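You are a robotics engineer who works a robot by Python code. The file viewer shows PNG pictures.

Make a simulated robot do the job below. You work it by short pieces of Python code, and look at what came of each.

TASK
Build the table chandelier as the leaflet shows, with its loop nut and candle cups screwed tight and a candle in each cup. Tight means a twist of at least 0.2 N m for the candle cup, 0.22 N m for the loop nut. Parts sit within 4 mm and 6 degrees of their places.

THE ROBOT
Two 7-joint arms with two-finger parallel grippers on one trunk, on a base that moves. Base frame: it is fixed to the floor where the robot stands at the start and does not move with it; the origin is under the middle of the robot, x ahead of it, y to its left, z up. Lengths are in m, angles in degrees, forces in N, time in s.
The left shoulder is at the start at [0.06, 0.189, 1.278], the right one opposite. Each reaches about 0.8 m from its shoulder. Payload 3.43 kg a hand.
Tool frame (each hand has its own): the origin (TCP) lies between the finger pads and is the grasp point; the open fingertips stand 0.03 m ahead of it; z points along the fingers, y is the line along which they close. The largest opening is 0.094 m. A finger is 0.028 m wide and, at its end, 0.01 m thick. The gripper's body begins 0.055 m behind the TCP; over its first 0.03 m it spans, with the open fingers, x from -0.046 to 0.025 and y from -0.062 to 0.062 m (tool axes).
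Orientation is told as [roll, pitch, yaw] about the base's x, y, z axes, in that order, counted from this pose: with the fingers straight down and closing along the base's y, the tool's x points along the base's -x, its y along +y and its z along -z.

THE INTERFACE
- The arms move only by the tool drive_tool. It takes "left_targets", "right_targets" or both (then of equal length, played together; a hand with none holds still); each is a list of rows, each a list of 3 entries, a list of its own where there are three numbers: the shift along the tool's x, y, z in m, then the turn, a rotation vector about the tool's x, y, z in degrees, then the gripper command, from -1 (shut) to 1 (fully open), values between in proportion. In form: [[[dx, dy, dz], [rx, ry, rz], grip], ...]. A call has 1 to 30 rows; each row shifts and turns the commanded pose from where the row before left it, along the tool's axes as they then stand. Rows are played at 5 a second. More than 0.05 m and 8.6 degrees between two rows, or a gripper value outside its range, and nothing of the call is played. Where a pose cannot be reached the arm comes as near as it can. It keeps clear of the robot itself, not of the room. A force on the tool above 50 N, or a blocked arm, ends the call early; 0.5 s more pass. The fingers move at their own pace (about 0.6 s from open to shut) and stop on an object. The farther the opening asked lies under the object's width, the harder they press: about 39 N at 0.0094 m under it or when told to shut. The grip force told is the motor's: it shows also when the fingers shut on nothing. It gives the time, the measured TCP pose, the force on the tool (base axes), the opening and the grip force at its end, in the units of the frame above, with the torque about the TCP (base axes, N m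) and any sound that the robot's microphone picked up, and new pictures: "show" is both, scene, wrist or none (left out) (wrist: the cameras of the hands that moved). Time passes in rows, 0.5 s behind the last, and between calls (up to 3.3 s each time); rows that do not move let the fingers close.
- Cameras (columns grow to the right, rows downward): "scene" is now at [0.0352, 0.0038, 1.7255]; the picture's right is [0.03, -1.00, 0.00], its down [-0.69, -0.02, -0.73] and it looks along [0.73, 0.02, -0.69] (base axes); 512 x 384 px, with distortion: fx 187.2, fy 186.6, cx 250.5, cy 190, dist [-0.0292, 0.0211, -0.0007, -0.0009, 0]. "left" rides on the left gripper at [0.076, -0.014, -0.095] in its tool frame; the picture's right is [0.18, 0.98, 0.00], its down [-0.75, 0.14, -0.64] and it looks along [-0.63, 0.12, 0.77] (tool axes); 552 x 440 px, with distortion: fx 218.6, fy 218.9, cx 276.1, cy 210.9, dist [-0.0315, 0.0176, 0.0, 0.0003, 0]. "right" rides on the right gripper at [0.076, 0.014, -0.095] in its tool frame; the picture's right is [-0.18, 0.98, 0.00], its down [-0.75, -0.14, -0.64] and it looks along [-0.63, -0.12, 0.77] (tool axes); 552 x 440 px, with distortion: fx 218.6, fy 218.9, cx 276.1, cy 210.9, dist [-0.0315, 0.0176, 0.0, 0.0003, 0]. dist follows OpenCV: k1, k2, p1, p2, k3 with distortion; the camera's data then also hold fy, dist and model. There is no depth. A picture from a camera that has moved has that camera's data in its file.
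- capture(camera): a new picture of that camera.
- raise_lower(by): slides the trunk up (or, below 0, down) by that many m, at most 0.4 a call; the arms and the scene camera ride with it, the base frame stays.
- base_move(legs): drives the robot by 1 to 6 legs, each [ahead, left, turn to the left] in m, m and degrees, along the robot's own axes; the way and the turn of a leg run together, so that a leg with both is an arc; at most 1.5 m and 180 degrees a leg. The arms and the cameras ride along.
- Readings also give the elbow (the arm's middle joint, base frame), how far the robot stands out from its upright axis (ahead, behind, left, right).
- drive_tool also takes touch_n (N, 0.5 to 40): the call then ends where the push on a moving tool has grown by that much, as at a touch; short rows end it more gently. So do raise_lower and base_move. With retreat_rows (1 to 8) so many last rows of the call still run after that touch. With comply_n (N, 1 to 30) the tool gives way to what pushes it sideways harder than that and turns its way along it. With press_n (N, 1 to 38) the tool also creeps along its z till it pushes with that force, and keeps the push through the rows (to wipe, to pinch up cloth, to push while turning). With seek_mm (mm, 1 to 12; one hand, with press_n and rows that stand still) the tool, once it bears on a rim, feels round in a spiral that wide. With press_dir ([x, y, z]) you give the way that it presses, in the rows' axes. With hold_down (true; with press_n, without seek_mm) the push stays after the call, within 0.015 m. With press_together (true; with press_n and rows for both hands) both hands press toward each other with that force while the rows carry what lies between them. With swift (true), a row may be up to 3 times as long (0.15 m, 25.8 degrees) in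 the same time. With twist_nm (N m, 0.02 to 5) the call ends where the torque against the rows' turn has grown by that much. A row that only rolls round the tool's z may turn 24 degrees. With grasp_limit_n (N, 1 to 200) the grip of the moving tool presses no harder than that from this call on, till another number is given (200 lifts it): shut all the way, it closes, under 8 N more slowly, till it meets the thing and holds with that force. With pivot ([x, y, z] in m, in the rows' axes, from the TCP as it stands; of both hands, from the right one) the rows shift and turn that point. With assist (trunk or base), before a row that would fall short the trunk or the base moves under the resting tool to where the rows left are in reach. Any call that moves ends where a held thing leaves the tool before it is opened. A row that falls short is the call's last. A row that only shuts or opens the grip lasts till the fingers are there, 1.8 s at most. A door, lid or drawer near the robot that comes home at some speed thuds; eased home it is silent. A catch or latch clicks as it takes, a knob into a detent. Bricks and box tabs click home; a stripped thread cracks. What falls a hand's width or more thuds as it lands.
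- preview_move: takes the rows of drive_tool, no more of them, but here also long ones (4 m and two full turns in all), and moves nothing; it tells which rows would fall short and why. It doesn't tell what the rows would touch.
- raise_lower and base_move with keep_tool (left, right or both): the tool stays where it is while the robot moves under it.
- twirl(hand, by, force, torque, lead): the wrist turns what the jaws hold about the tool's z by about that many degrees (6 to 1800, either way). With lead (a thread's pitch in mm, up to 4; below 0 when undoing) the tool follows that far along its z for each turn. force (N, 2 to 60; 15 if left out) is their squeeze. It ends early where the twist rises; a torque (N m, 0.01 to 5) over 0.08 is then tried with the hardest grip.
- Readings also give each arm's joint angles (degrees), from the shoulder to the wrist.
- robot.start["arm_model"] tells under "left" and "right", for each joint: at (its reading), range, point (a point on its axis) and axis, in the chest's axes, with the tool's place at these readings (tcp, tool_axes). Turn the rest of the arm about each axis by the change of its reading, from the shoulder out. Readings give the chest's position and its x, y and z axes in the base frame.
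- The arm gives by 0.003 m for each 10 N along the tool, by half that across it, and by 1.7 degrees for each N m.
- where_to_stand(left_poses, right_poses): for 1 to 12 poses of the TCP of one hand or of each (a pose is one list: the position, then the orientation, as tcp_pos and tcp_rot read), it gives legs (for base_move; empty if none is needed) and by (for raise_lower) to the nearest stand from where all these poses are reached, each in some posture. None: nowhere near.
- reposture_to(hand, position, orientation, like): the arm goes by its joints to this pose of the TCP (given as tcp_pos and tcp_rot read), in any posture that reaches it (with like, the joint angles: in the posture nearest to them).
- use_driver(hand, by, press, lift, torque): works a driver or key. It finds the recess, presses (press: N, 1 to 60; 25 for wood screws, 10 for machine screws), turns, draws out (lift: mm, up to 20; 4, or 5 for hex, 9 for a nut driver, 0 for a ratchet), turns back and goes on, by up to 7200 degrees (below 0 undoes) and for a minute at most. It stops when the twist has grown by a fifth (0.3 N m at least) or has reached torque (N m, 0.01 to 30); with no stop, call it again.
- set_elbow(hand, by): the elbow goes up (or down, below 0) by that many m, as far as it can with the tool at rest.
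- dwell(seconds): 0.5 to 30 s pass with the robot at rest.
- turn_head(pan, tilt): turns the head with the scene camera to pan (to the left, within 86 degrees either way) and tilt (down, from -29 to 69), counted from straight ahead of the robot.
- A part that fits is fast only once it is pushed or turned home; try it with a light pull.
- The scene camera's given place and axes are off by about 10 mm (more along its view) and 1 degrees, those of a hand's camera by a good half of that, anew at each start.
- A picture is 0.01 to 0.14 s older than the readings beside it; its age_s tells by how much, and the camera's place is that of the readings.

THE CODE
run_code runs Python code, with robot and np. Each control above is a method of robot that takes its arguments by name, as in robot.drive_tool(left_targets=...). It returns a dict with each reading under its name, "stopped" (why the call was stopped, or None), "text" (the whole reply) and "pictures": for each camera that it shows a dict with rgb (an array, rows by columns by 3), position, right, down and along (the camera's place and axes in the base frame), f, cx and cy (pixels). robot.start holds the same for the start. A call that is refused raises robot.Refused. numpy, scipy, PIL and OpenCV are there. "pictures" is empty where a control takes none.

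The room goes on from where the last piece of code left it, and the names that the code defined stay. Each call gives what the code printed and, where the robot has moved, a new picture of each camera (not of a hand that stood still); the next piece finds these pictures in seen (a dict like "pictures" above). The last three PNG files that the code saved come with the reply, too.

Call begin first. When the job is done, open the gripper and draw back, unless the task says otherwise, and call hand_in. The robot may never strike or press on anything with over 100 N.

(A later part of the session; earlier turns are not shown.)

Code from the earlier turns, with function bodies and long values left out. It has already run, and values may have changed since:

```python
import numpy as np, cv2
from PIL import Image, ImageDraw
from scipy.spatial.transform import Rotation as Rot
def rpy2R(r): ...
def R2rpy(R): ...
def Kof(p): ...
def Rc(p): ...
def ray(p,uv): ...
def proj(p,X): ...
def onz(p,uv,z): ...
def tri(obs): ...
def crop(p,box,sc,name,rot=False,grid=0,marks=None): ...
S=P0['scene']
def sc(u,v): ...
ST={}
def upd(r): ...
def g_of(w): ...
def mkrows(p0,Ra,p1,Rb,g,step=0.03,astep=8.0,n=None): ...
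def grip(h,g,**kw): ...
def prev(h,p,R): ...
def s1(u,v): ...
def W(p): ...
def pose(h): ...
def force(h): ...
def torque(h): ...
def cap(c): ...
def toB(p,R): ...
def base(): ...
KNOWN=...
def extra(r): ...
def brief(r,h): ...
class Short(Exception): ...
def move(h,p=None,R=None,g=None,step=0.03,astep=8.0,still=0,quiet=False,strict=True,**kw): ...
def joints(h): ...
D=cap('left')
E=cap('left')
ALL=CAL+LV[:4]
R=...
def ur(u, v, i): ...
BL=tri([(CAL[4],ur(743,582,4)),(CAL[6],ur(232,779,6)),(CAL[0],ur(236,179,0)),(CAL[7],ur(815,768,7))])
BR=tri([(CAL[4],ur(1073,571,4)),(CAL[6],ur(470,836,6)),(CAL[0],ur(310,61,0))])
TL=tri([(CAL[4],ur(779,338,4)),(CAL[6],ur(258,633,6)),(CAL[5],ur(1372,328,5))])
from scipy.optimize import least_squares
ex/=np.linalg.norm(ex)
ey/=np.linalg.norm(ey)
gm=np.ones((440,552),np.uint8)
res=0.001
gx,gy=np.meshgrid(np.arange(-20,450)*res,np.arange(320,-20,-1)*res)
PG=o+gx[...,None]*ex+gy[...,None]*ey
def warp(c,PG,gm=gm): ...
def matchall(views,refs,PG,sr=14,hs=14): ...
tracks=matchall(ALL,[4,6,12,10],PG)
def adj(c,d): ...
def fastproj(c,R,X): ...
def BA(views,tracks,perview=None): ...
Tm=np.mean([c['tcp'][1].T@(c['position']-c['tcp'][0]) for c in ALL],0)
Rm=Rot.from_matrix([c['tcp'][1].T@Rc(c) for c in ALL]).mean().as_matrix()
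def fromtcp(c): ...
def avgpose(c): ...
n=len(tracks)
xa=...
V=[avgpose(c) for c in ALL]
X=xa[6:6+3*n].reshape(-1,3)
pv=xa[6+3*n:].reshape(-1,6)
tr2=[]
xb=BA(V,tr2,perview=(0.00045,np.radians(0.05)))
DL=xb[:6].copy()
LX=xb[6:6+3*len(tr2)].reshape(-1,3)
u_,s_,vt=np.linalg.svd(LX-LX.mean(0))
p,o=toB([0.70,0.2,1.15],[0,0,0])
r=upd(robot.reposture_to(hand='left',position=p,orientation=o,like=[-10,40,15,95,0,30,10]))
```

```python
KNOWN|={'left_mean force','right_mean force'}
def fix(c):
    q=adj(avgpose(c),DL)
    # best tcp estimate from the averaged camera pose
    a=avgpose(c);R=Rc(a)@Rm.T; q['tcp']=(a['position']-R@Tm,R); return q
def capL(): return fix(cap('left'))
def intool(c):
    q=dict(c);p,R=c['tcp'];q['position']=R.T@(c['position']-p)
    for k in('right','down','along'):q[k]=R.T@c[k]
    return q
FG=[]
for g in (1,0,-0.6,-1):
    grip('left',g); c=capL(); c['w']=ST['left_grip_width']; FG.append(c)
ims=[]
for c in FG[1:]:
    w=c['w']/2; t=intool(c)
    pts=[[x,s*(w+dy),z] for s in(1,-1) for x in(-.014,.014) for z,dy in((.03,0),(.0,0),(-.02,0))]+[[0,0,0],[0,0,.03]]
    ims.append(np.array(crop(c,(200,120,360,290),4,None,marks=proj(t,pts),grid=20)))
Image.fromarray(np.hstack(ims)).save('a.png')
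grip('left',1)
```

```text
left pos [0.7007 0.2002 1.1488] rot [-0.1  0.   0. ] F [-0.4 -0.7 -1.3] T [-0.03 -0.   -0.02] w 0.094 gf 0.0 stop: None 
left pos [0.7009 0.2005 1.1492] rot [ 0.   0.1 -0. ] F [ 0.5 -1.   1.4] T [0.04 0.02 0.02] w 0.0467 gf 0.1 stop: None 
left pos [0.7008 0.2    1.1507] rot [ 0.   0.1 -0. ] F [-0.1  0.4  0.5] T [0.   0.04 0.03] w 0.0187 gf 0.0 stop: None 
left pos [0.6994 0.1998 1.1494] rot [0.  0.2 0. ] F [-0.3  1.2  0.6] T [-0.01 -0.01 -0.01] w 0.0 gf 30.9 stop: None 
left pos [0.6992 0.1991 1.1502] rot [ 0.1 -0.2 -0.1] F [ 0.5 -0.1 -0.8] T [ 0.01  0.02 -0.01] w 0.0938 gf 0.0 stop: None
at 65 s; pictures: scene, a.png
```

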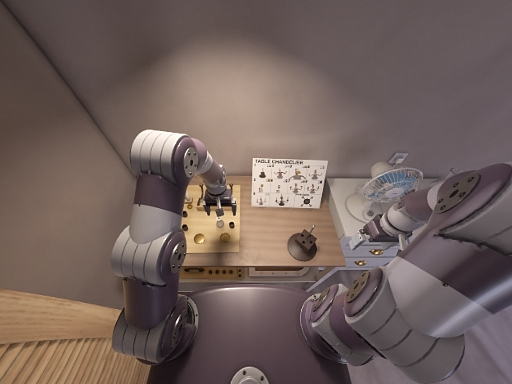

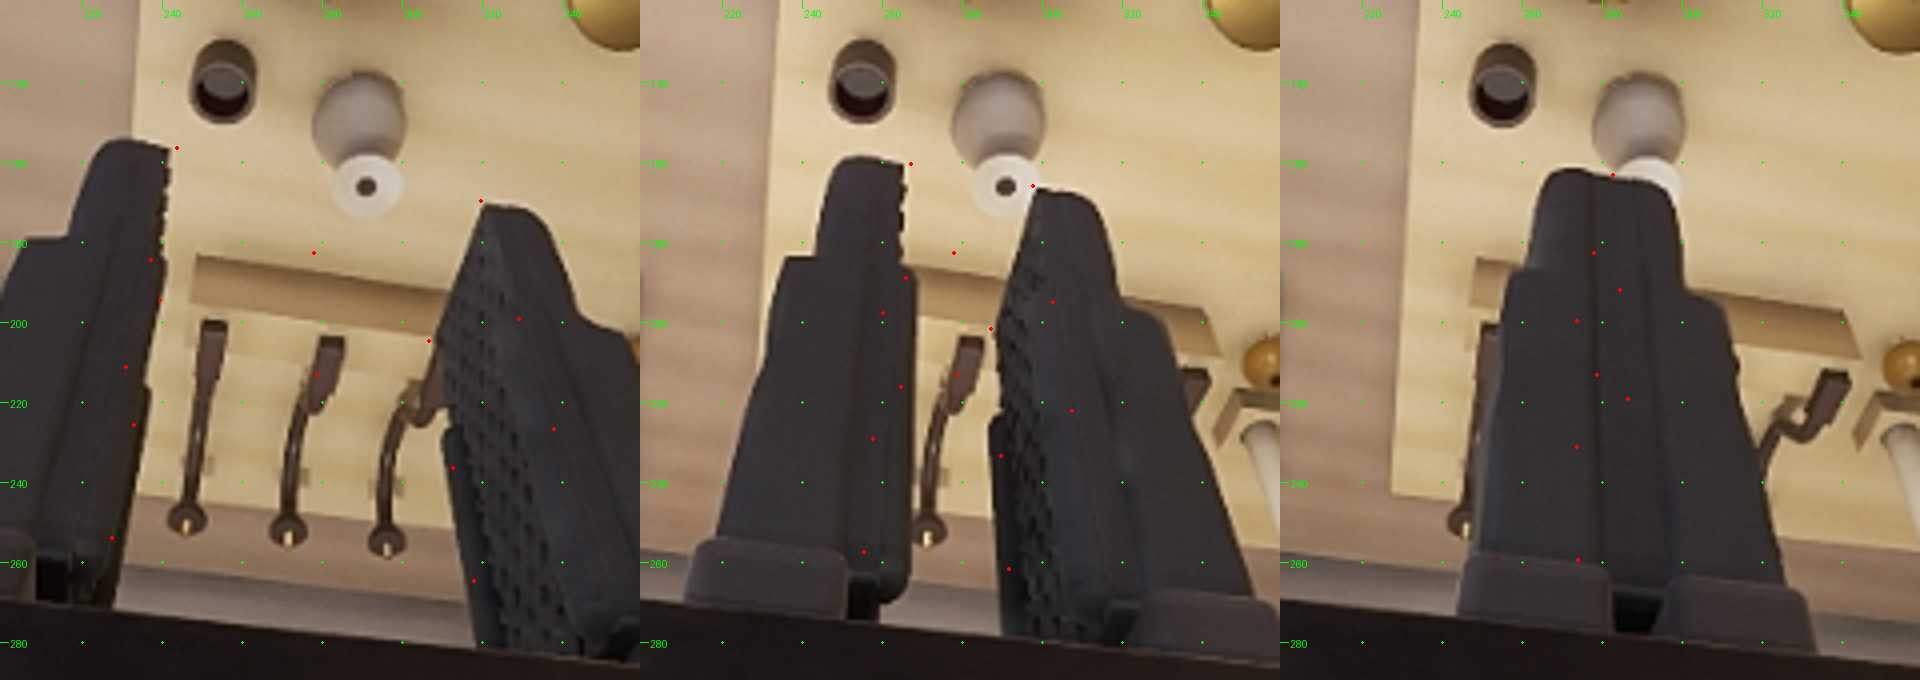

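```python
r=move('left',[0.86,0.28,1.03],[0,-10,0],still=2); F1=capL(); crop(F1,(150,0,500,280),4,'a.png',grid=20)
r=move('left',[0.86,0.16,1.02],[0,-15,55],still=2); F2=capL(); crop(F2,(50,0,400,280),4,'b.png',grid=20)
```

```text
left pos [0.8583 0.2818 1.0284] rot [-0.1 -9.6 -0.1] F [-0.2  0.5  0.6] T [ 0.02  0.   -0.03] w 0.0938 gf 0.1 stop: None 
left pos [0.8622 0.1574 1.0211] rot [ -0.1 -15.2  55.5] F [-0.  -0.1 -0.5] T [-0.01  0.01  0.  ] w 0.0938 gf 0.1 stop: None
at 69 s; pictures: scene, left, a.png, b.png
```

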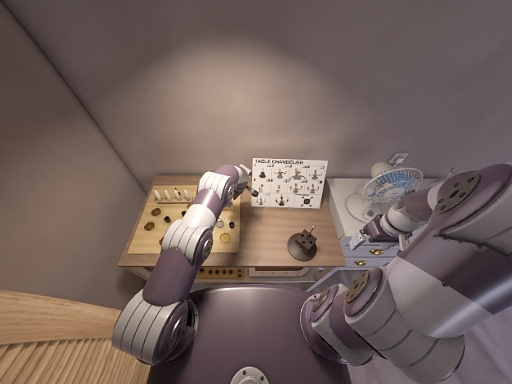

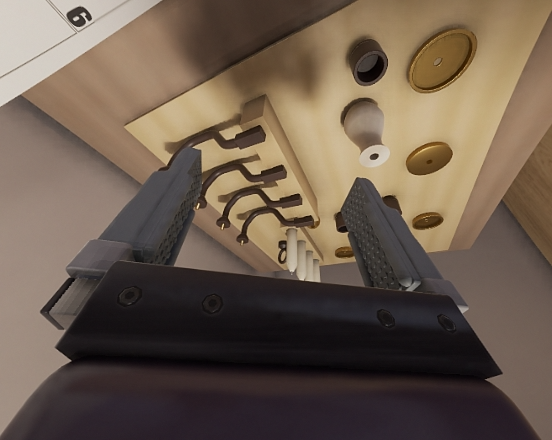

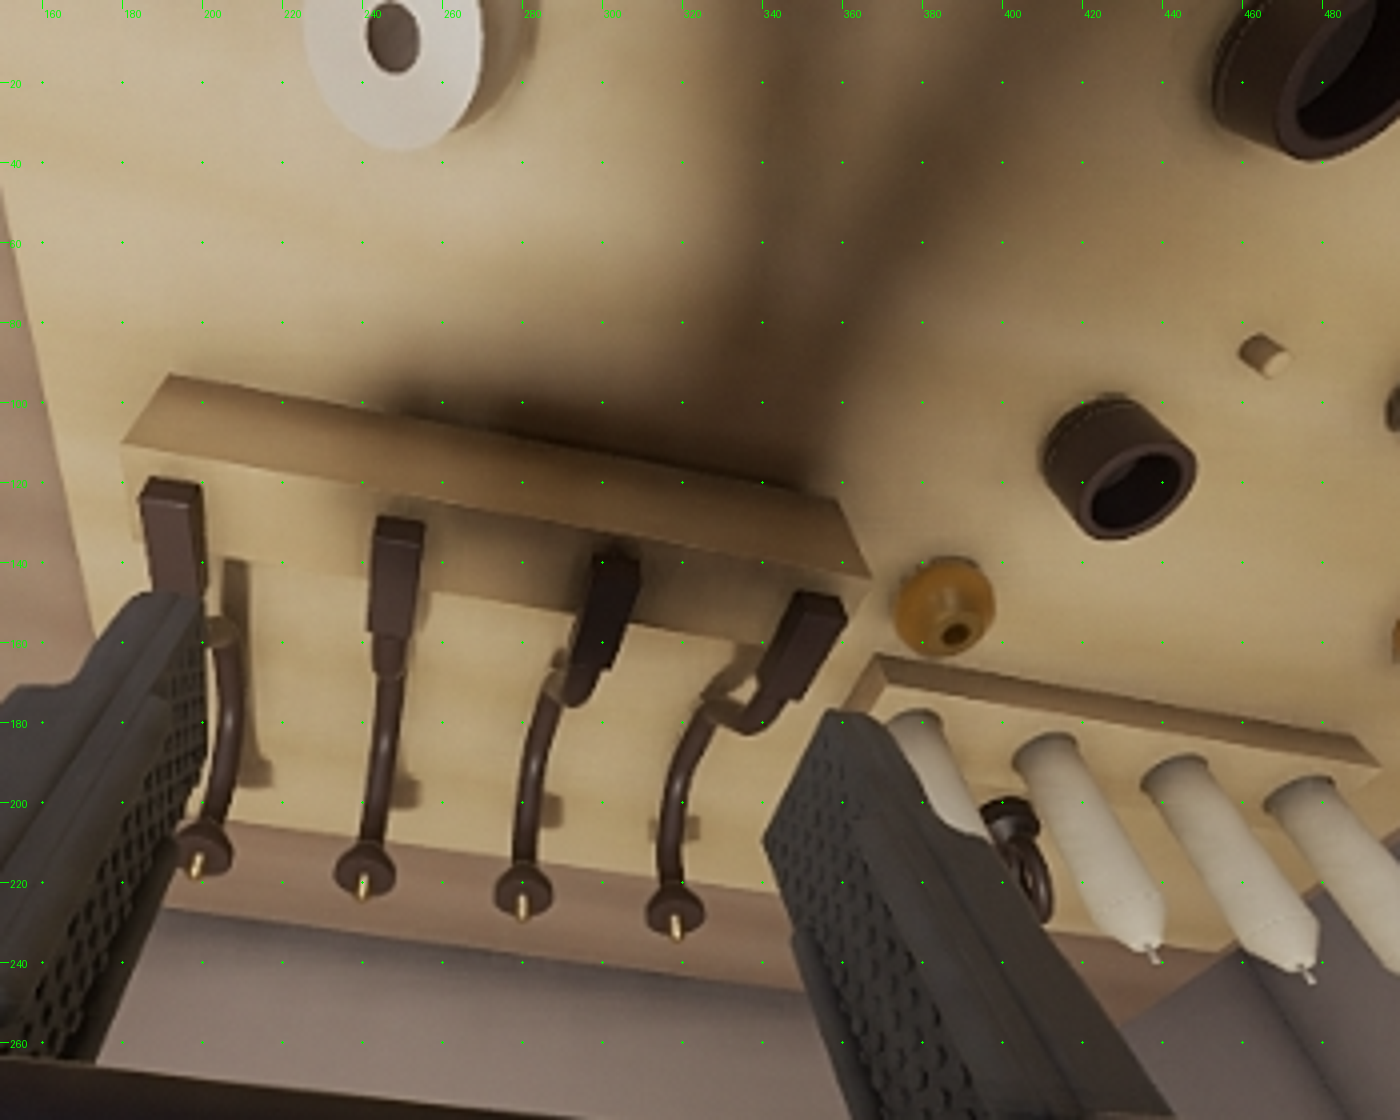

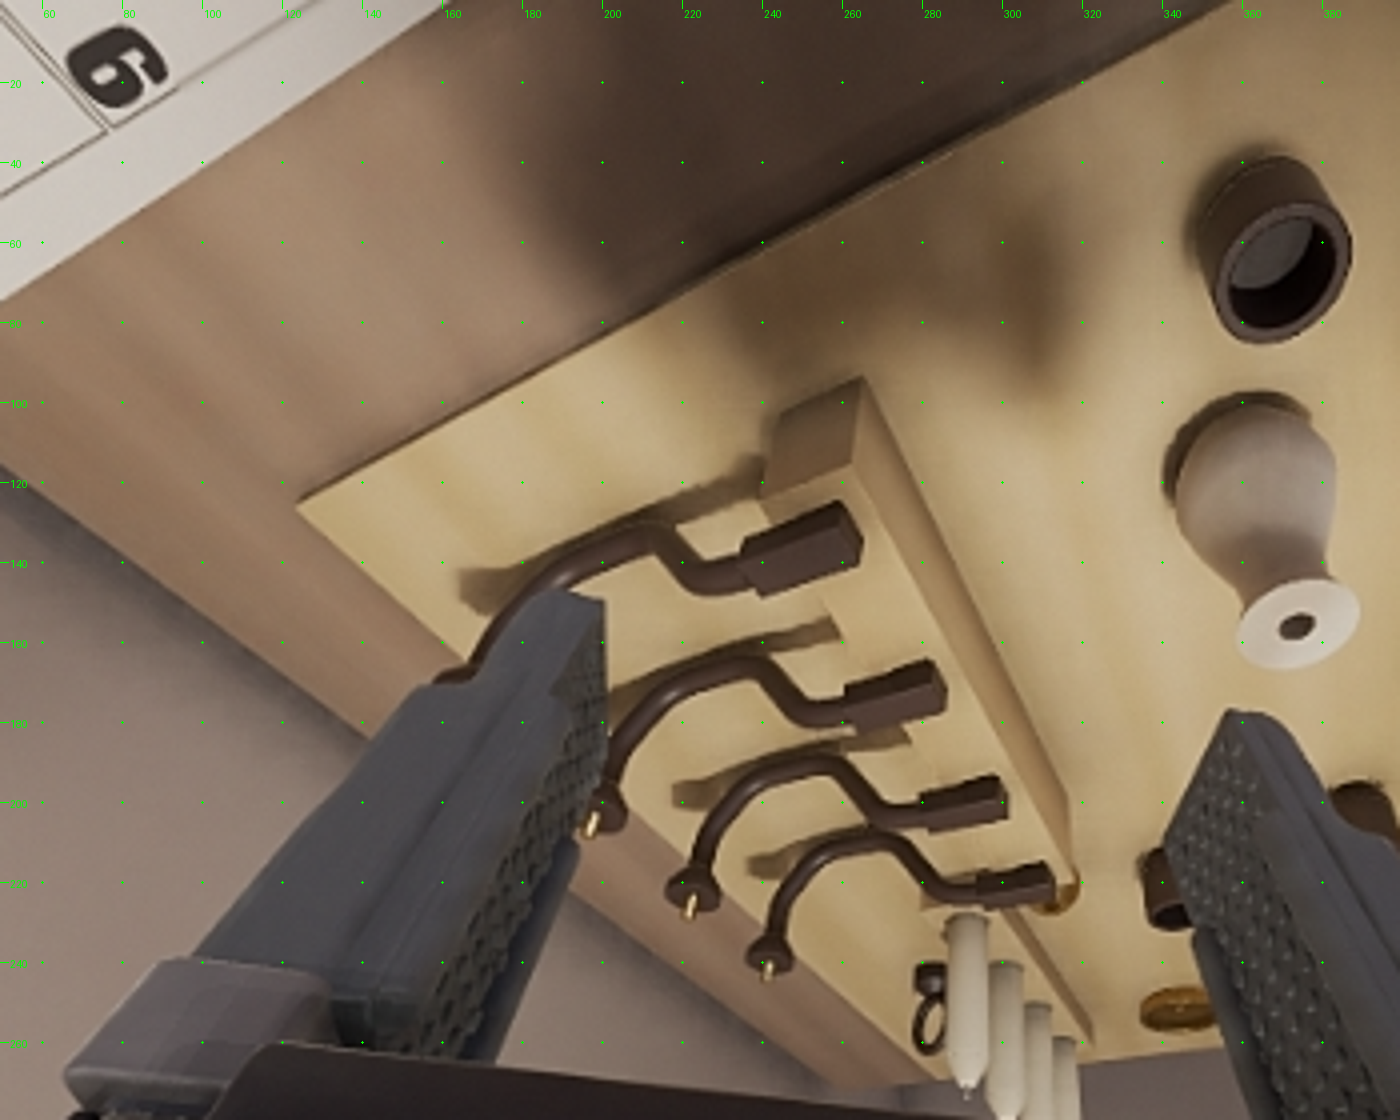

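```python
np.set_printoptions(suppress=True,precision=4,linewidth=160)
def cp(x0,y0,s): return lambda u,v:(x0+u/s-.5,y0+v/s-.5)
a=cp(150,0,4);b=cp(50,0,4)
def T(n,*o):
    X,e=tri(list(o)); print(n,X,[list(map(float,k)) for k in e]); return X
T('a2 near r',(F1,a(372,541)),(F2,b(943,690)));T('a2 near l',(F1,a(422,543)),(F2,b(947,711)))
T('a2 far r',(F1,a(368,634)),(F2,b(853,712)));T('a2 far l',(F1,a(412,639)),(F2,b(862,734)))
T('a2 near r bottom',(F1,a(378,517)),(F2,b(933,660)))
T('a1 near r',(F1,a(140,503)),(F2,b(857,532)));T('a1 near l',(F1,a(198,505)),(F2,b(864,559)))
for n_,p,q in [('stud2',(362,897),(588,836)),('stud3',(522,917),(688,916)),('stud4',(677,938),(768,979)),('rack FR top',(122,442),(851,462)),('rack FR bot',(169,373),(863,376)),('rack FL top',(871,577),(1073,880)),('vase hole',(393,38),(1297,627))]:
    T(n_,(F1,a(*p)),(F2,b(*q)))
Dc,Ec=fix(D),fix(E)
def rr(u,v): return (551-(u/2.5-.5),299-(v/2.5-.5))
T('ball top',(F1,a(956,633)),(Ec,rr(857,368)),(Dc,rr(534,204)))
T('peg',(F1,a(1277,364)),(Ec,rr(718,483)),(Dc,rr(418,315)))
T('panA',(Ec,rr(495,719)),(Dc,rr(213,522)));T('panB',(Ec,rr(446,426)),(Dc,rr(166,331)));T('panC',(Ec,rr(556,314)),(Dc,rr(278,223)))
T('panD',(F2,(438,61)),(Dc,rr(856,624)));T('cover',(F2,(430,159)),(Dc,rr(561,567)))
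T('cup1',(F2,b(1283,272)),(Dc,rr(946,467)));T('cup2',(Ec,rr(782,653)),(Dc,rr(437,400)));T('cup3',(Ec,rr(801,439)),(F1,a(1137,493)));T('cup4',(Ec,rr(617,423)),(Dc,rr(312,286)))
T('wick2',(Ec,rr(789,166)),(F1,a(1156,961)));T('wick3',(Ec,rr(696,139)),(F1,a(1312,981)));T('wick1',(Ec,rr(891,196)),(Dc,rr(513,50)),(F2,b(967,1097)))
T('loop top',(Ec,rr(766,173)),(F1,a(1043,922)),(F2,b(930,1054)))
```

```text
a2 near r [0.8971 0.2485 0.8931] [[-0.1, -1.3], [-0.8, 0.8]]
a2 near l [0.8999 0.2618 0.8876] [[0.0, 0.1], [0.1, -0.1]]
a2 far r [0.929  0.2496 0.8906] [[-0.0, -1.2], [-0.7, 0.8]]
a2 far l [0.9316 0.2626 0.8873] [[-0.0, -0.4], [-0.2, 0.2]]
a2 near r bottom [0.9001 0.2485 0.8774] [[-0.0, -0.3], [-0.2, 0.2]]
a1 near r [0.898  0.1884 0.8925] [[-0.4, -2.1], [-1.4, 1.4]]
a1 near l [0.9017 0.2011 0.8847] [[-0.1, -0.8], [-0.5, 0.5]]
stud2 [1.0391 0.2576 0.9061] [[-0.0, 0.2], [0.1, -0.1]]
stud3 [1.0379 0.3189 0.906 ] [[-0.0, 0.1], [0.1, -0.1]]
stud4 [1.0364 0.3808 0.9064] [[0.0, -0.3], [-0.1, 0.2]]
rack FR top [0.895  0.1789 0.8737] [[0.0, 0.1], [0.1, -0.1]]
rack FR bot [0.895  0.1788 0.8283] [[0.0, 0.2], [0.2, -0.2]]
rack FL top [0.8914 0.3929 0.8745] [[-0.1, 0.4], [0.2, -0.2]]
vase hole [0.7961 0.2459 0.9076] [[0.0, 0.0], [0.0, -0.0]]
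ball top [0.915  0.4427 0.8556] [[0.4, 0.6], [0.3, -0.5], [-0.5, -0.1]]
peg [0.8254 0.4907 0.8377] [[-0.4, 1.3], [0.2, -0.9], [-0.1, -0.0]]
panA [0.6981 0.537  0.8306] [[0.7, -0.9], [-0.7, 0.7]]
panB [0.7855 0.6459 0.8335] [[0.3, -0.2], [-0.3, 0.2]]
panC [0.8778 0.6343 0.8353] [[0.2, -0.3], [-0.2, 0.3]]
panD [0.7181 0.2152 0.8305] [[-0.7, 0.6], [-0.3, -0.7]]
cover [0.7118 0.3546 0.8331] [[-1.3, 1.0], [-0.4, -1.8]]
cup1 [0.7859 0.18   0.8621] [[-0.4, 0.5], [-0.2, -0.4]]
cup2 [0.7689 0.4377 0.8637] [[0.1, -0.1], [-0.0, 0.1]]
cup3 [0.8562 0.4587 0.864 ] [[0.1, -0.5], [-0.2, 0.6]]
cup4 [0.8212 0.5492 0.8618] [[0.6, -0.8], [-0.5, 0.7]]
wick2 [0.9641 0.5145 0.9449] [[0.2, -0.6], [-0.1, 0.7]]
wick3 [0.9625 0.5721 0.9452] [[0.2, -0.6], [-0.1, 0.7]]
wick1 [0.9655 0.4574 0.9445] [[0.3, -0.6], [-0.1, -0.1], [-0.2, 0.5]]
loop top [1.0227 0.5432 0.8831] [[0.0, -1.0], [0.6, 0.2], [-0.6, 0.4]]
at 69 s; pictures: none, as the robot has not moved
```

```python
print('front edge',onz(FG[0],(400,13),0.824),onz(FG[0],(545,57),0.824))
r=move('left',[0.70,0.2,1.15],[0,0,0])
r=move('right',[0.50,-0.25,1.24],[0,0,0])
def goto(u,v,hd=0,**kw):
    (bu,bv),a=base(); c,s_=np.cos(np.radians(a)),np.sin(np.radians(a)); du,dv=u-bu,v-bv
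    r=upd(robot.base_move(legs=[[float(c*du+s_*dv),float(-s_*du+c*dv),float(hd-a)]],**kw))
    print('base',base(),r['stopped'],extra(r),'F',force('left').round(1),force('right').round(1)); return r
r=goto(0.27,-0.15); brief(r,'left'); brief(r,'right')
G1=capL(); crop(G1,(0,0,552,300),2.5,'a.png',grid=20)
```

```text
front edge [0.5733 0.3554 0.824 ] [0.5796 0.605  0.824 ]
left pos [0.7    0.201  1.1511] rot [ 0.1  0.2 -0.2] F [ 0.3 -0.2 -0.1] T [-0.01  0.    0.01] w 0.0938 gf 0.0 stop: None 
right pos [ 0.4971 -0.2507  1.2385] rot [-0.2  0.  -0.1] F [-0.2 -0.3 -0.2] T [-0.    0.02  0.  ] w 0.0942 gf 0.2 stop: None 
base (array([ 0.267, -0.145]), -0.4) None {} F [-0.6  0.4  0.3] [-0.  -0.7  0.8]
left pos [ 0.7163 -0.0324  1.1526] rot [ 0.1  0.2 -0.5] F [-0.6  0.4  0.3] T [ 0.02 -0.03  0.  ] w 0.0938 gf 0.0 stop: None 
right pos [ 0.5122 -0.4834  1.238 ] rot [ 0.2  0.2 -0.4] F [-0.  -0.7  0.8] T [ 0.02  0.03 -0.01] w 0.0942 gf 0.0 stop: None
at 75 s; pictures: scene, right, left, a.png
```

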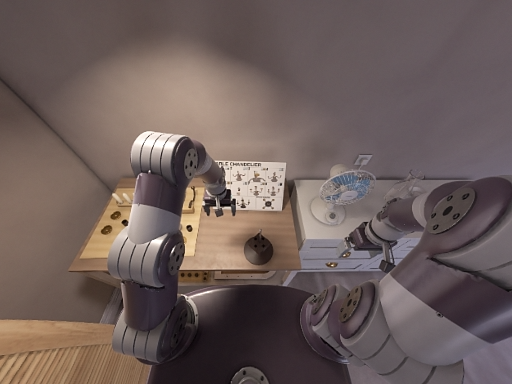

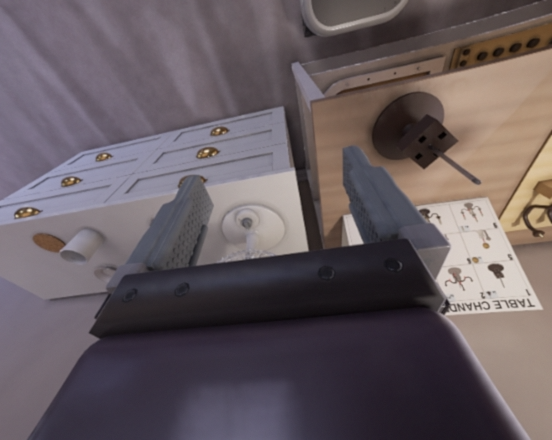

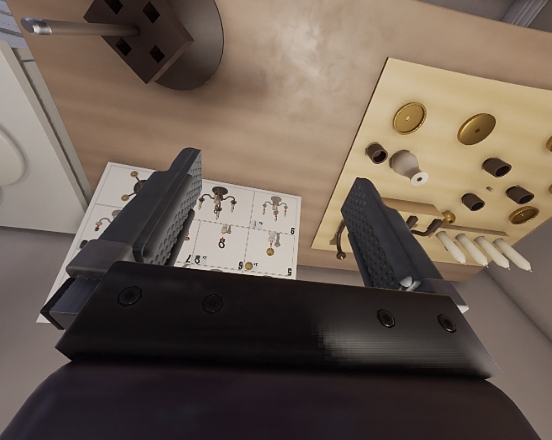

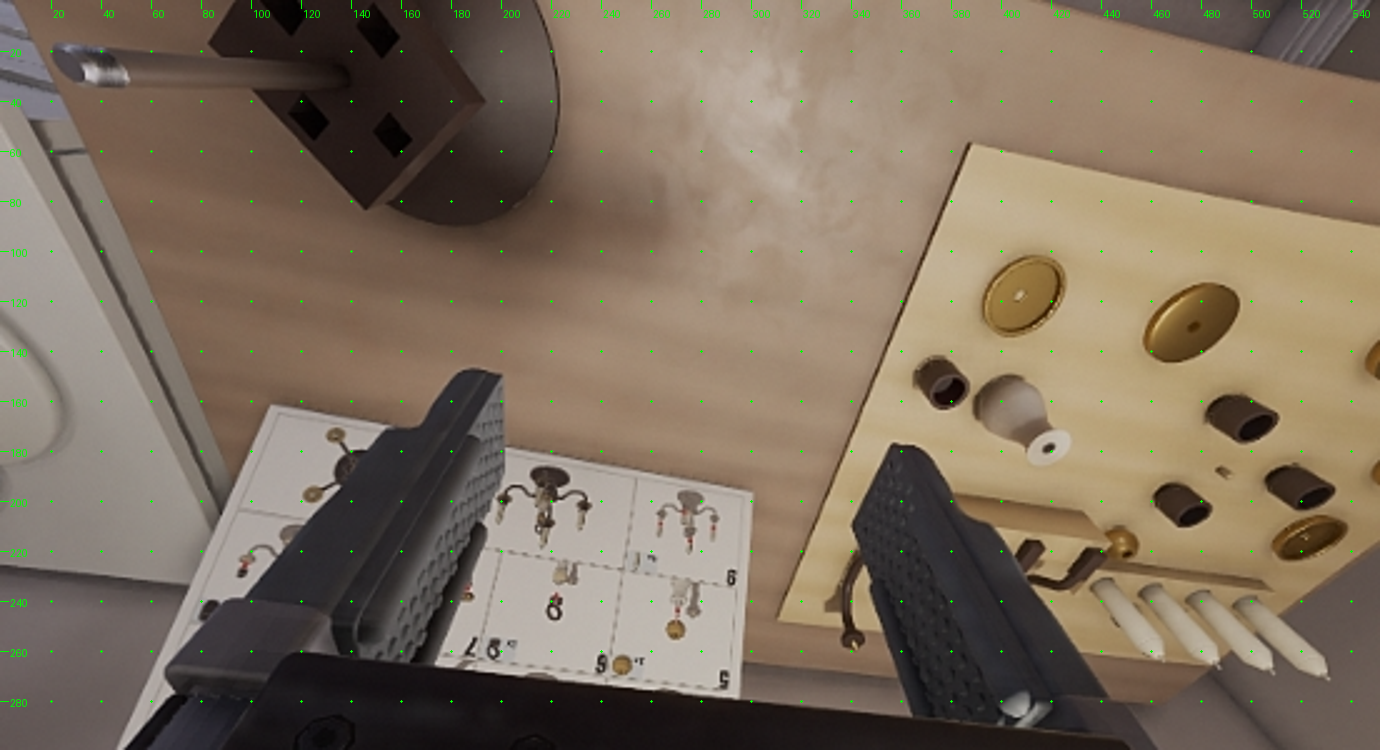

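```python
print(proj(G1,[0.7961,0.2459,0.9076]),(1048/2.5-.5,447/2.5-.5), proj(G1,[0.7181,0.2152,0.8305]),(1020/2.5-.5,296/2.5-.5))
T('rodtop',(G1,(70/2.5,62/2.5)),(W(S),sc(1036,380)))
r=move('left',[0.68,-0.20,1.15],[0,0,0],still=2); G2=capL(); crop(G2,(170,0,370,200),5,'a.png',grid=20)
r=move('left',[0.68,-0.10,1.10],[0,-10,-70],still=2); G3=capL(); crop(G3,(170,0,370,250),5,'b.png',grid=20)
```

```text
[418.1844 179.228 ] (418.7, 178.3) [406.8079 118.4655] (407.5, 117.9)
rodtop [ 0.6679 -0.1831  1.0828] [[-5.5, 1.6], [-0.3, 0.5]]
left pos [ 0.677  -0.1994  1.1476] rot [0.  0.2 0.1] F [0.1 0.4 0.4] T [0.03 0.01 0.02] w 0.0938 gf 0.1 stop: None 
left pos [ 0.6816 -0.0987  1.1018] rot [  0.3 -10.3 -70.2] F [ 0.3  0.4 -0.5] T [-0.02  0.03  0.04] w 0.0938 gf 0.1 stop: None
at 79 s; pictures: scene, left, a.png, b.png
```

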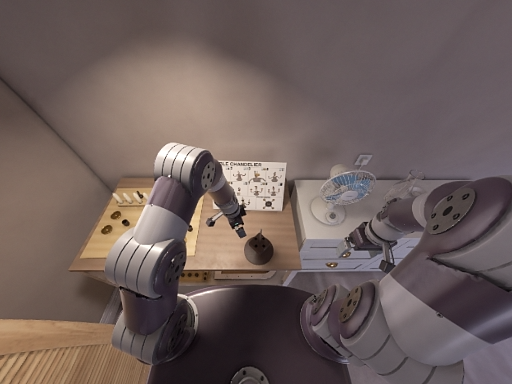

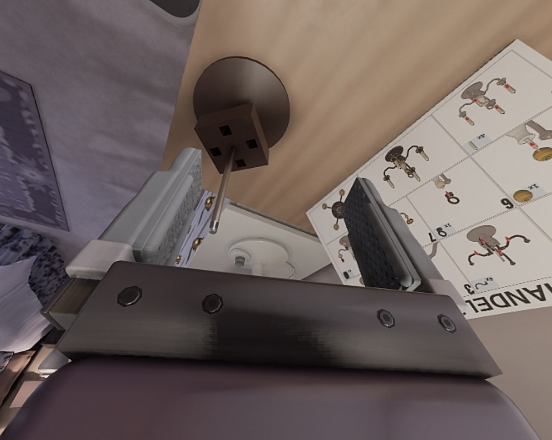

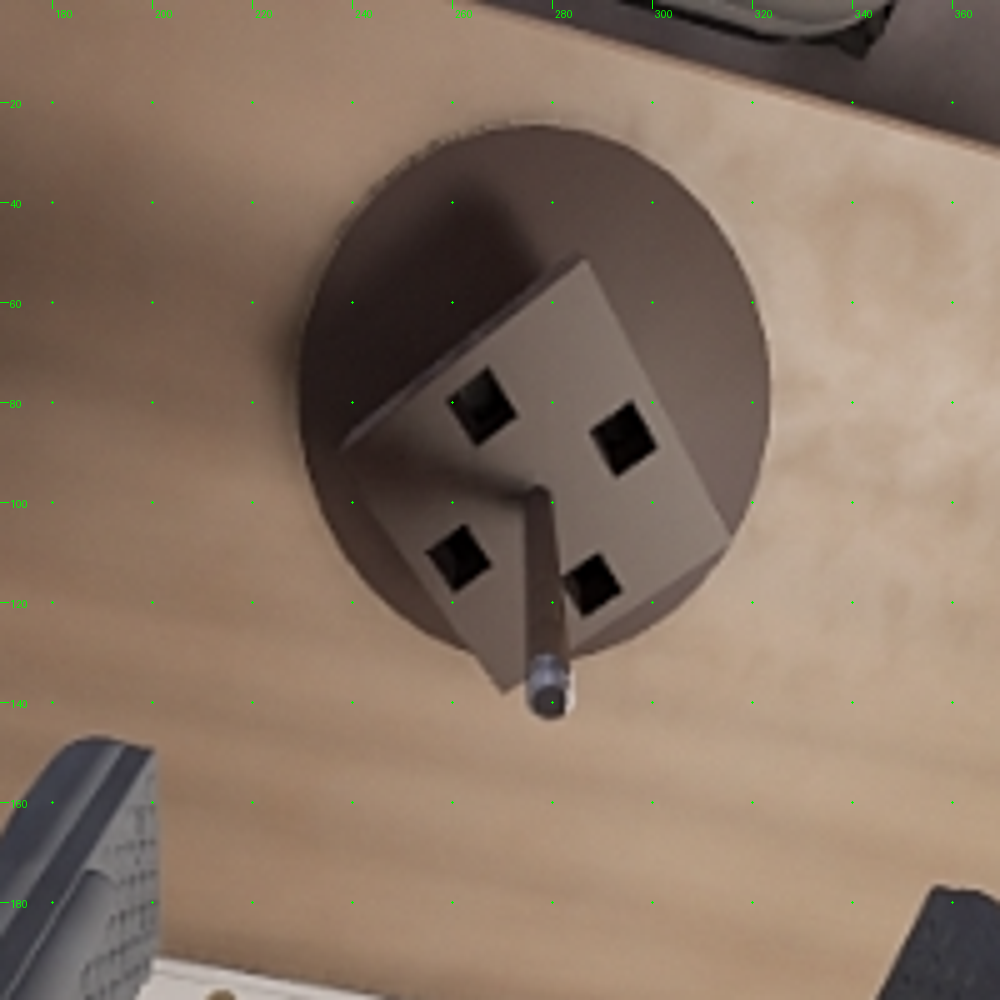

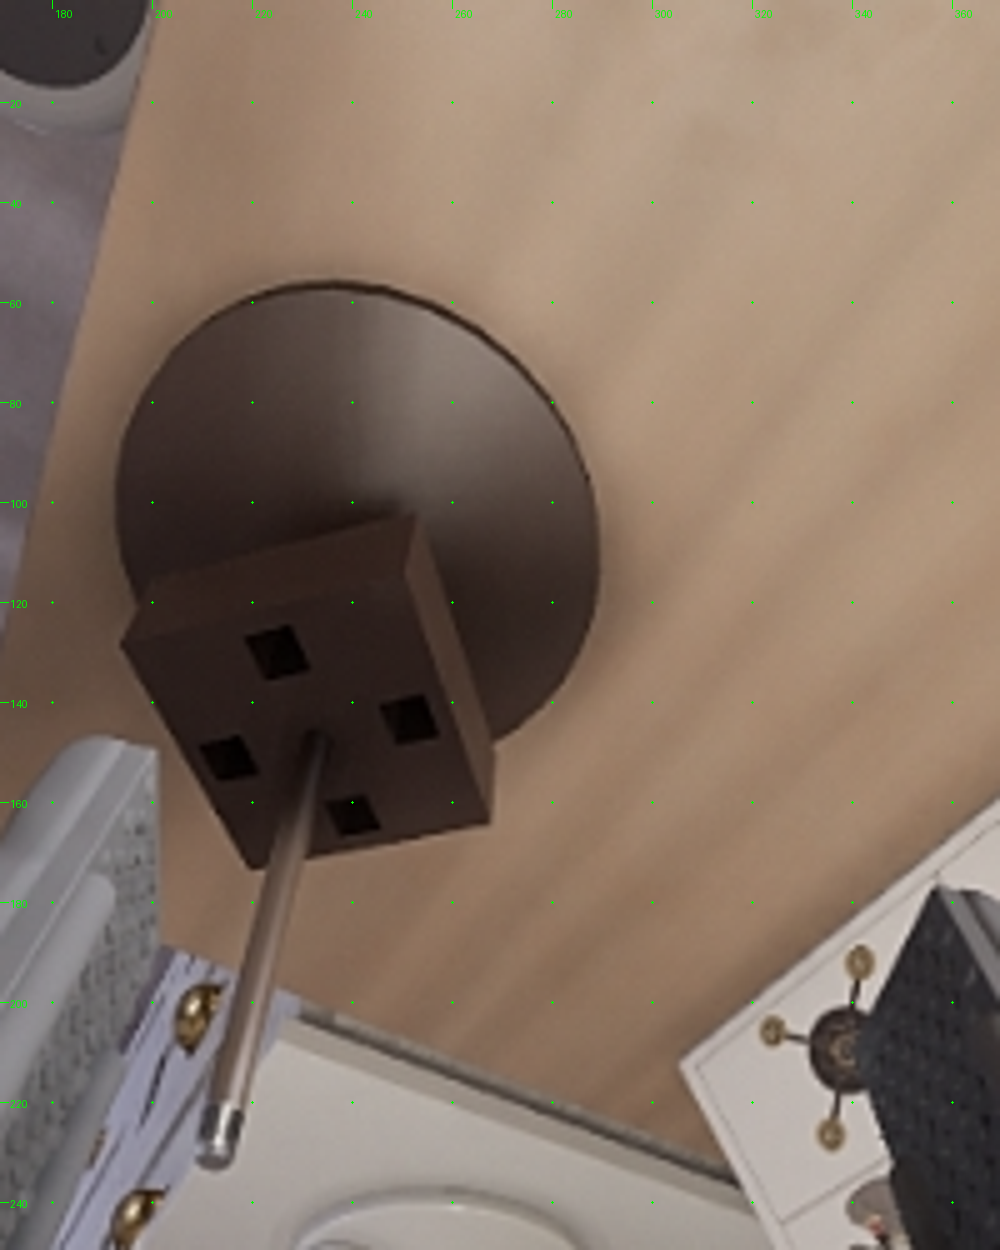

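```python
a=cp(170,0,5);g=cp(0,0,2.5)
c1=T('c1',(G2,a(585,259)),(G3,a(122,642)));c2=T('c2',(G2,a(733,541)),(G3,a(405,580)),(G1,g(484,101)));c3=T('c3',(G2,a(503,694)),(G3,a(491,822)),(G1,g(367,208)));c4=T('c4',(G2,a(341,447)),(G3,a(249,868)),(G1,g(208,45)))
s1_=T('s1',(G2,a(624,438)),(G3,a(277,652)),(G1,g(378,35)));s2_=T('s2',(G2,a(592,584)),(G3,a(410,719)),(G1,g(392,135)));s3_=T('s3',(G2,a(458,558)),(G3,a(353,816)),(G1,g(308,118)));s4_=T('s4',(G2,a(481,406)),(G3,a(228,757)))
rt=T('rod',(G2,a(549,700)),(G3,a(216,1156)),(G1,g(69,62)))
C=np.array([c1,c2,c3,c4]);Sx=np.array([s1_,s2_,s3_,s4_]);print(C.mean(0),Sx.mean(0))
for k in range(4):
    d=Sx[k]-Sx.mean(0);e=C[(k+1)%4]-C[k];print(np.hypot(*d[:2]),np.degrees(np.arctan2(d[1],d[0])),np.linalg.norm(e),np.degrees(np.arctan2(e[1],e[0])))
z=Sx[:,2].mean()
q=np.array([onz(G2,a(*k),z) for k in[(631,399),(657,443),(616,476),(590,432)]]);print(np.linalg.norm(q-np.roll(q,1,0),axis=1))
print([np.hypot(*(onz(G2,a(*k),0.83)-Sx.mean(0))[:2]) for k in[(298,380),(770,380),(535,125)]])
T('hub bottom',(G3,a(416,513)),(G1,g(484,101)))
print(np.linalg.norm(onz(G2,a(528,690),rt[2])-onz(G2,a(570,690),rt[2])))
```

```text
c1 [ 0.6174 -0.1985  0.925 ] [[0.3, -0.9], [0.6, 0.4]]
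c2 [ 0.6695 -0.1434  0.9237] [[1.7, -0.8], [1.0, -3.4], [-5.1, 1.0]]
c3 [ 0.723  -0.1983  0.9249] [[0.3, -0.7], [0.3, -0.0], [-0.5, 0.5]]
c4 [ 0.6695 -0.251   0.926 ] [[-0.3, 1.0], [0.3, 0.2], [-0.1, -1.9]]
s1 [ 0.6521 -0.1805  0.9252] [[0.1, -0.3], [1.0, 0.5], [-0.2, -1.3]]
s2 [ 0.6883 -0.1803  0.9254] [[0.1, -0.4], [0.3, 0.2], [-0.0, -0.0]]
s3 [ 0.6887 -0.2173  0.9254] [[0.1, -0.4], [0.5, 0.3], [-0.1, -0.3]]
s4 [ 0.6516 -0.2172  0.9252] [[0.2, -0.8], [0.6, 0.4]]
rod [ 0.6703 -0.199   1.0601] [[0.3, -1.0], [0.2, 0.4], [0.7, 1.2]]
[ 0.6699 -0.1978  0.9249] [ 0.6702 -0.1988  0.9253]
0.025698957061274338 134.6061230368934 0.07591027380241389 46.60389112588897
0.02593522073540767 45.71026088514052 0.07664678545811654 -45.79417402578653
0.026157557201168146 -44.915868133164665 0.07504225115401886 -135.4024655052082
0.026148664478442864 -135.30168899925013 0.07398507057085166 134.82494846040396
[0.0124 0.0121 0.0127 0.0124]
[np.float64(0.07746275103110564), np.float64(0.07692899802665207), np.float64(0.076430878079708)]
hub bottom [ 0.6698 -0.147   0.8899] [[0.2, 0.1], [-0.1, -0.3]]
0.006931310952167837
at 79 s; pictures: none, as the robot has not moved
```

```python
SC=np.array([0.6702,-0.1990]); ZH=0.9253; ZR=1.060
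r=move('left',[0.60,-0.05,1.16],[0,-10,-80])
r=move('right',[0.56,-0.36,1.10],[0,0,0])
r=move('left',[0.56,-0.12,1.17],[0,-65,-90],still=2); H=capL(); joints('left')
p,R=pose('right')
pts=[p+R@np.array([x,0,z]) for x in np.arange(-0.06,0.101,0.02) for z in np.arange(-0.17,0.031,0.02)]
crop(H,(150,0,420,290),4,'a.png',marks=proj(H,pts),rot=True)
```

```text
left pos [ 0.6037 -0.0503  1.1607] rot [ -0.1 -10.2 -79.7] F [0.  0.1 0.2] T [-0.02  0.05  0.  ] w 0.0938 gf 0.0 stop: None 
right pos [ 0.5626 -0.3596  1.0994] rot [ 0.   0.1 -0. ] F [ 0.7  0.3 -0.7] T [ 0.03 -0.03  0.02] w 0.0942 gf 0.2 stop: None 
left pos [ 0.564  -0.1123  1.1685] rot [ -1.1 -54.7 -87.7] F [-0.7  0.2  0.4] T [0.03 0.01 0.  ] w 0.0938 gf 0.1 stop: None {'left hand out of reach, approached as far as the arm can': 'row 7 (row 7: joint 6, 7 at its end (1 is at the shoulder); short by 0.012 m and 10.0 degrees)'}
Traceback (most recent call last):
  File "code23", line 5, in <module>
    r=move('left',[0.56,-0.12,1.17],[0,-65,-90],still=2); H=capL(); joints('left')
Short: None
at 85 s; pictures: scene, right, left
```

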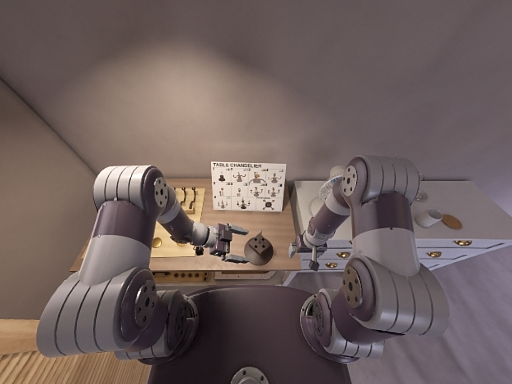

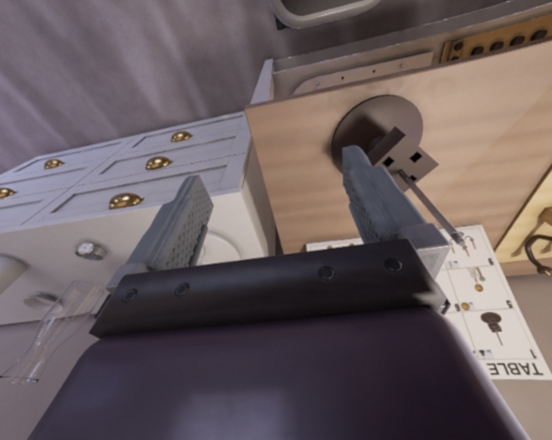

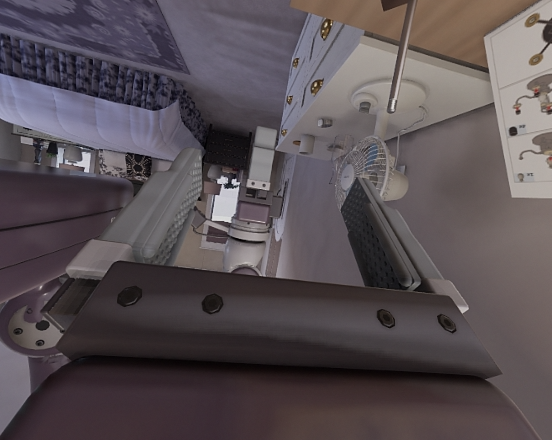

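```python
r=move('right',[0.60,-0.36,1.09],[0,0,0],still=2)
H=capL(); joints('left')
p,R=pose('right')
pts=[p+R@np.array([x,0,z]) for x in np.arange(-0.06,0.101,0.02) for z in np.arange(-0.16,0.031,0.02)]
crop(H,(190,110,350,290),6,'a.png',marks=proj(H,pts),rot=True)
```

```text
right pos [ 0.5992 -0.3606  1.0922] rot [ 0.   0.1 -0. ] F [-0.1 -0.9 -0.8] T [-0.01 -0.01  0.  ] w 0.0942 gf 0.0 stop: None 
[2.8, 3.5, 60.2, 110.5, 84.6, 55.0, -172.2] elbow [0.497 0.052 1.554] chest z 1.3557
at 86 s; pictures: scene, right, a.png
```

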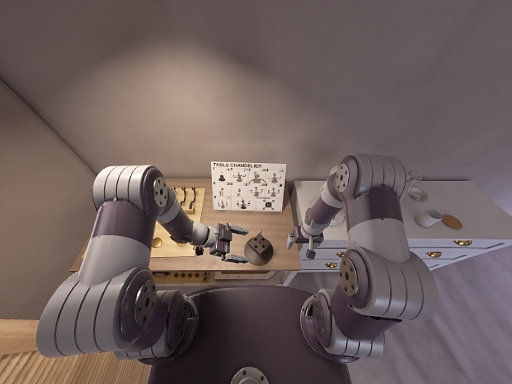

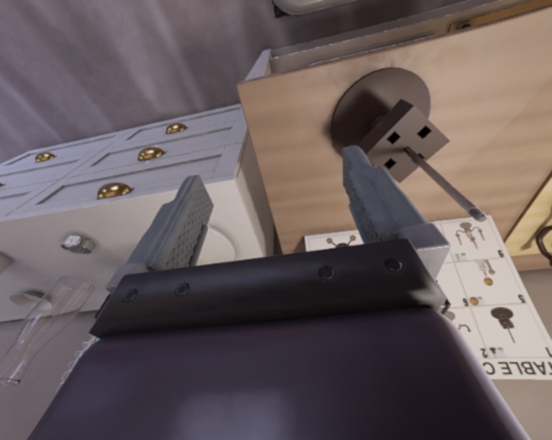

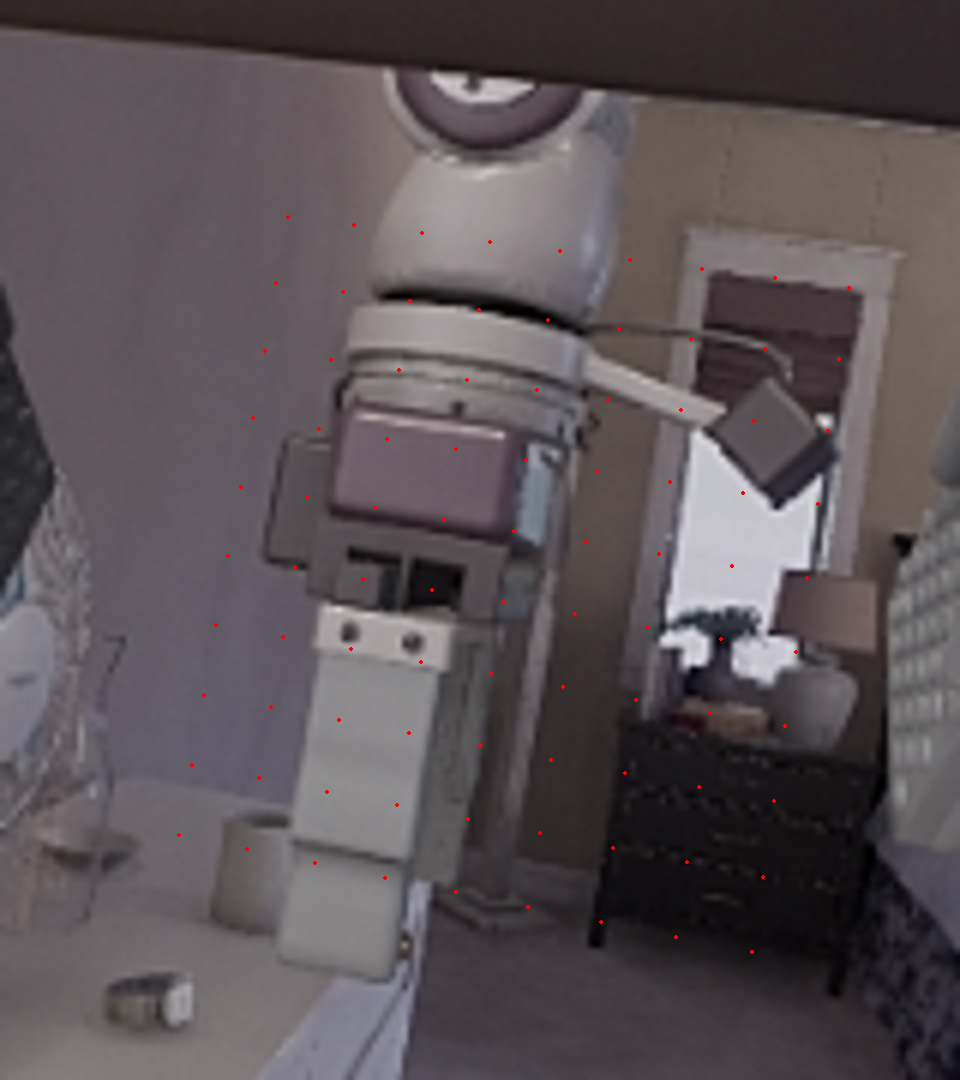

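```python
r=move('right',[0.50,-0.42,1.20],[0,0,0])
r=move('left',[0.54,0.0,1.15],[0,5,-90]); H1=capL()
r=move('left',[0.54,0.15,1.05],[0,10,-90]); H2=capL()
(bu,bv),_=base()
for H_,nm in((H1,'a.png'),(H2,'b.png')):
    crop(H_,(150,0,400,200),5,nm,grid=20)
print(base())
```

```text
right pos [ 0.4958 -0.418   1.199 ] rot [-0.  -0.1 -0. ] F [-0.4 -0.3  0.5] T [0.01 0.02 0.  ] w 0.0942 gf 0.1 stop: None 
left pos [ 0.5421 -0.0136  1.1521] rot [  0.2  -1.5 -89.9] F [-1.1 -0.7 -0.2] T [-0.    0.02 -0.01] w 0.0938 gf 0.1 stop: None {'left hand out of reach, approached as far as the arm can': 'row 8 (row 8: joint 4 at its end (1 is at the shoulder); short by 0.013 m and 7.0 degrees)'}
Traceback (most recent call last):
  File "code25", line 3, in <module>
    r=move('left',[0.54,0.0,1.15],[0,5,-90]); H1=capL()
Short: None
at 90 s; pictures: scene, right, left
```

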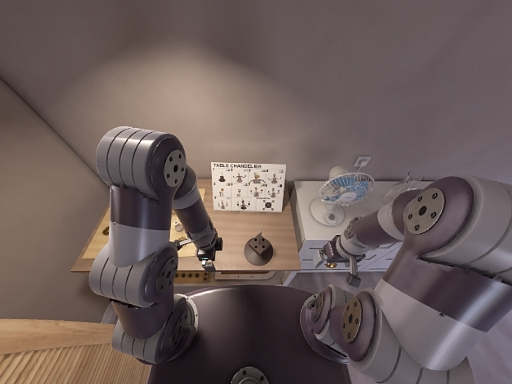

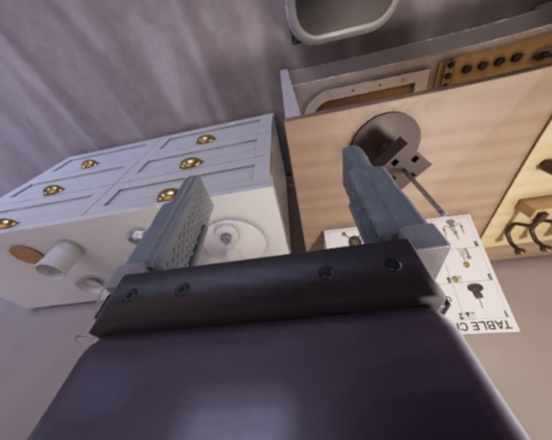

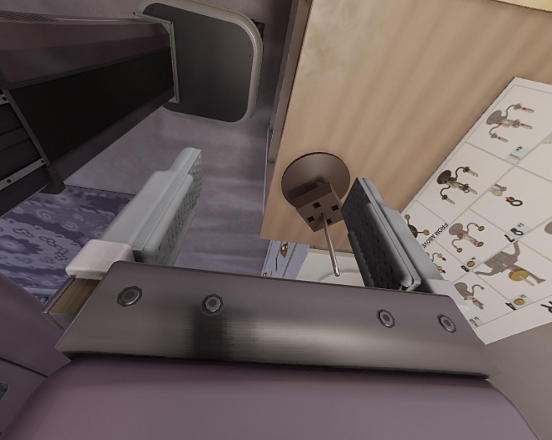

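```python
H1=capL(); print(base())
for z in(0.1,0.2,0.3): print(z,onz(H1,(258,70),z),onz(H1,(263,24),z),onz(H1,(245,121),z),'shelf',onz(H1,(281,70),z))
print(onz(H1,(298,60),0.824))
def wts(ps,h='left'):
    r=robot.where_to_stand(**{h+'_poses':[sum(toB(p,o),[]) for p,o in ps]}); print(r['text'] if r else r); return r
wts([([0.921,0.195,0.908],[0,0,1]),([0.921,0.195,0.98],[0,0,1])])
wts([([0.918,0.38,0.908],[0,0,1]),([0.918,0.38,0.98],[0,0,1])])
wts([([0.70,-0.17,0.96],[0,0,45]),([0.70,-0.23,0.96],[0,0,-45]),([0.64,-0.17,0.96],[0,0,135]),([0.64,-0.23,0.96],[0,0,-135])])
```

```text
(array([ 0.267, -0.145]), -0.4)
0.1 [ 0.4879 -0.1182  0.1   ] [0.4847 0.0413 0.1   ] [ 0.4553 -0.353   0.1   ] shelf [ 0.5885 -0.0982  0.1   ]
0.2 [ 0.4911 -0.1023  0.2   ] [0.4882 0.0432 0.2   ] [ 0.4614 -0.3165  0.2   ] shelf [ 0.5829 -0.084   0.2   ]
0.3 [ 0.4944 -0.0864  0.3   ] [0.4917 0.0451 0.3   ] [ 0.4675 -0.2799  0.3   ] shelf [ 0.5772 -0.0698  0.3   ]
[0.5713 0.0229 0.824 ]
legs: [[0.0, 0.225, 0.0], [0.0, 0.0, -60.0]]
by: -0.2
legs: [[0.0, 0.3, 0.0], [0.0, 0.0, -60.0]]
by: -0.2
legs: []
by: -0.1
at 90 s; pictures: scene
```

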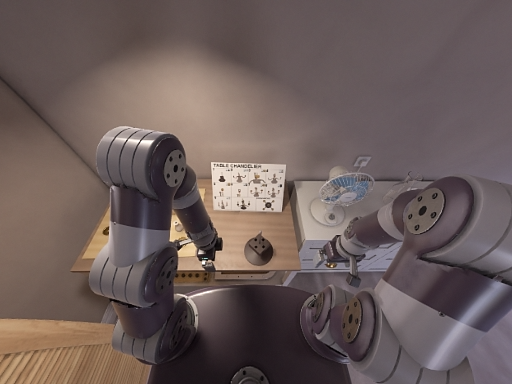

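```python
r=move('left',[0.66,0.05,1.15],[0,0,0])
r=move('right',[0.52,-0.36,1.22],[0,0,0])
r=goto(0.265,0.03,0)
r=goto(0.27,0.04,-35)
brief(r,'left');brief(r,'right')
```

```text
left pos [0.6598 0.0497 1.1508] rot [-0.4  0.2 -0. ] F [ 0.7 -0.7 -0.9] T [-0.    0.02  0.03] w 0.0938 gf 0.1 stop: None 
right pos [ 0.5189 -0.3609  1.2218] rot [-0.3  0.  -0. ] F [-0.2  1.2 -0.3] T [-0.02  0.02 -0.03] w 0.0942 gf 0.2 stop: None 
base (array([0.267, 0.035]), 0.1) None {} F [-0.2 -0.3 -0.5] [0.7 0.3 0.7]
base (array([0.271, 0.035]), -35.4) None {} F [-0.5  0.4  0.4] [-0.7  0.1  0.3]
left pos [ 0.7028 -0.0289  1.1506] rot [ -0.1   0.2 -34.8] F [-0.5  0.4  0.4] T [ 0.03 -0.02 -0.02] w 0.0938 gf 0.0 stop: None 
right pos [ 0.3514 -0.2862  1.2213] rot [ -0.1   0.  -34.8] F [-0.7  0.1  0.3] T [-0.04  0.01  0.  ] w 0.0942 gf 0.0 stop: None
at 99 s; pictures: scene, right, left
```

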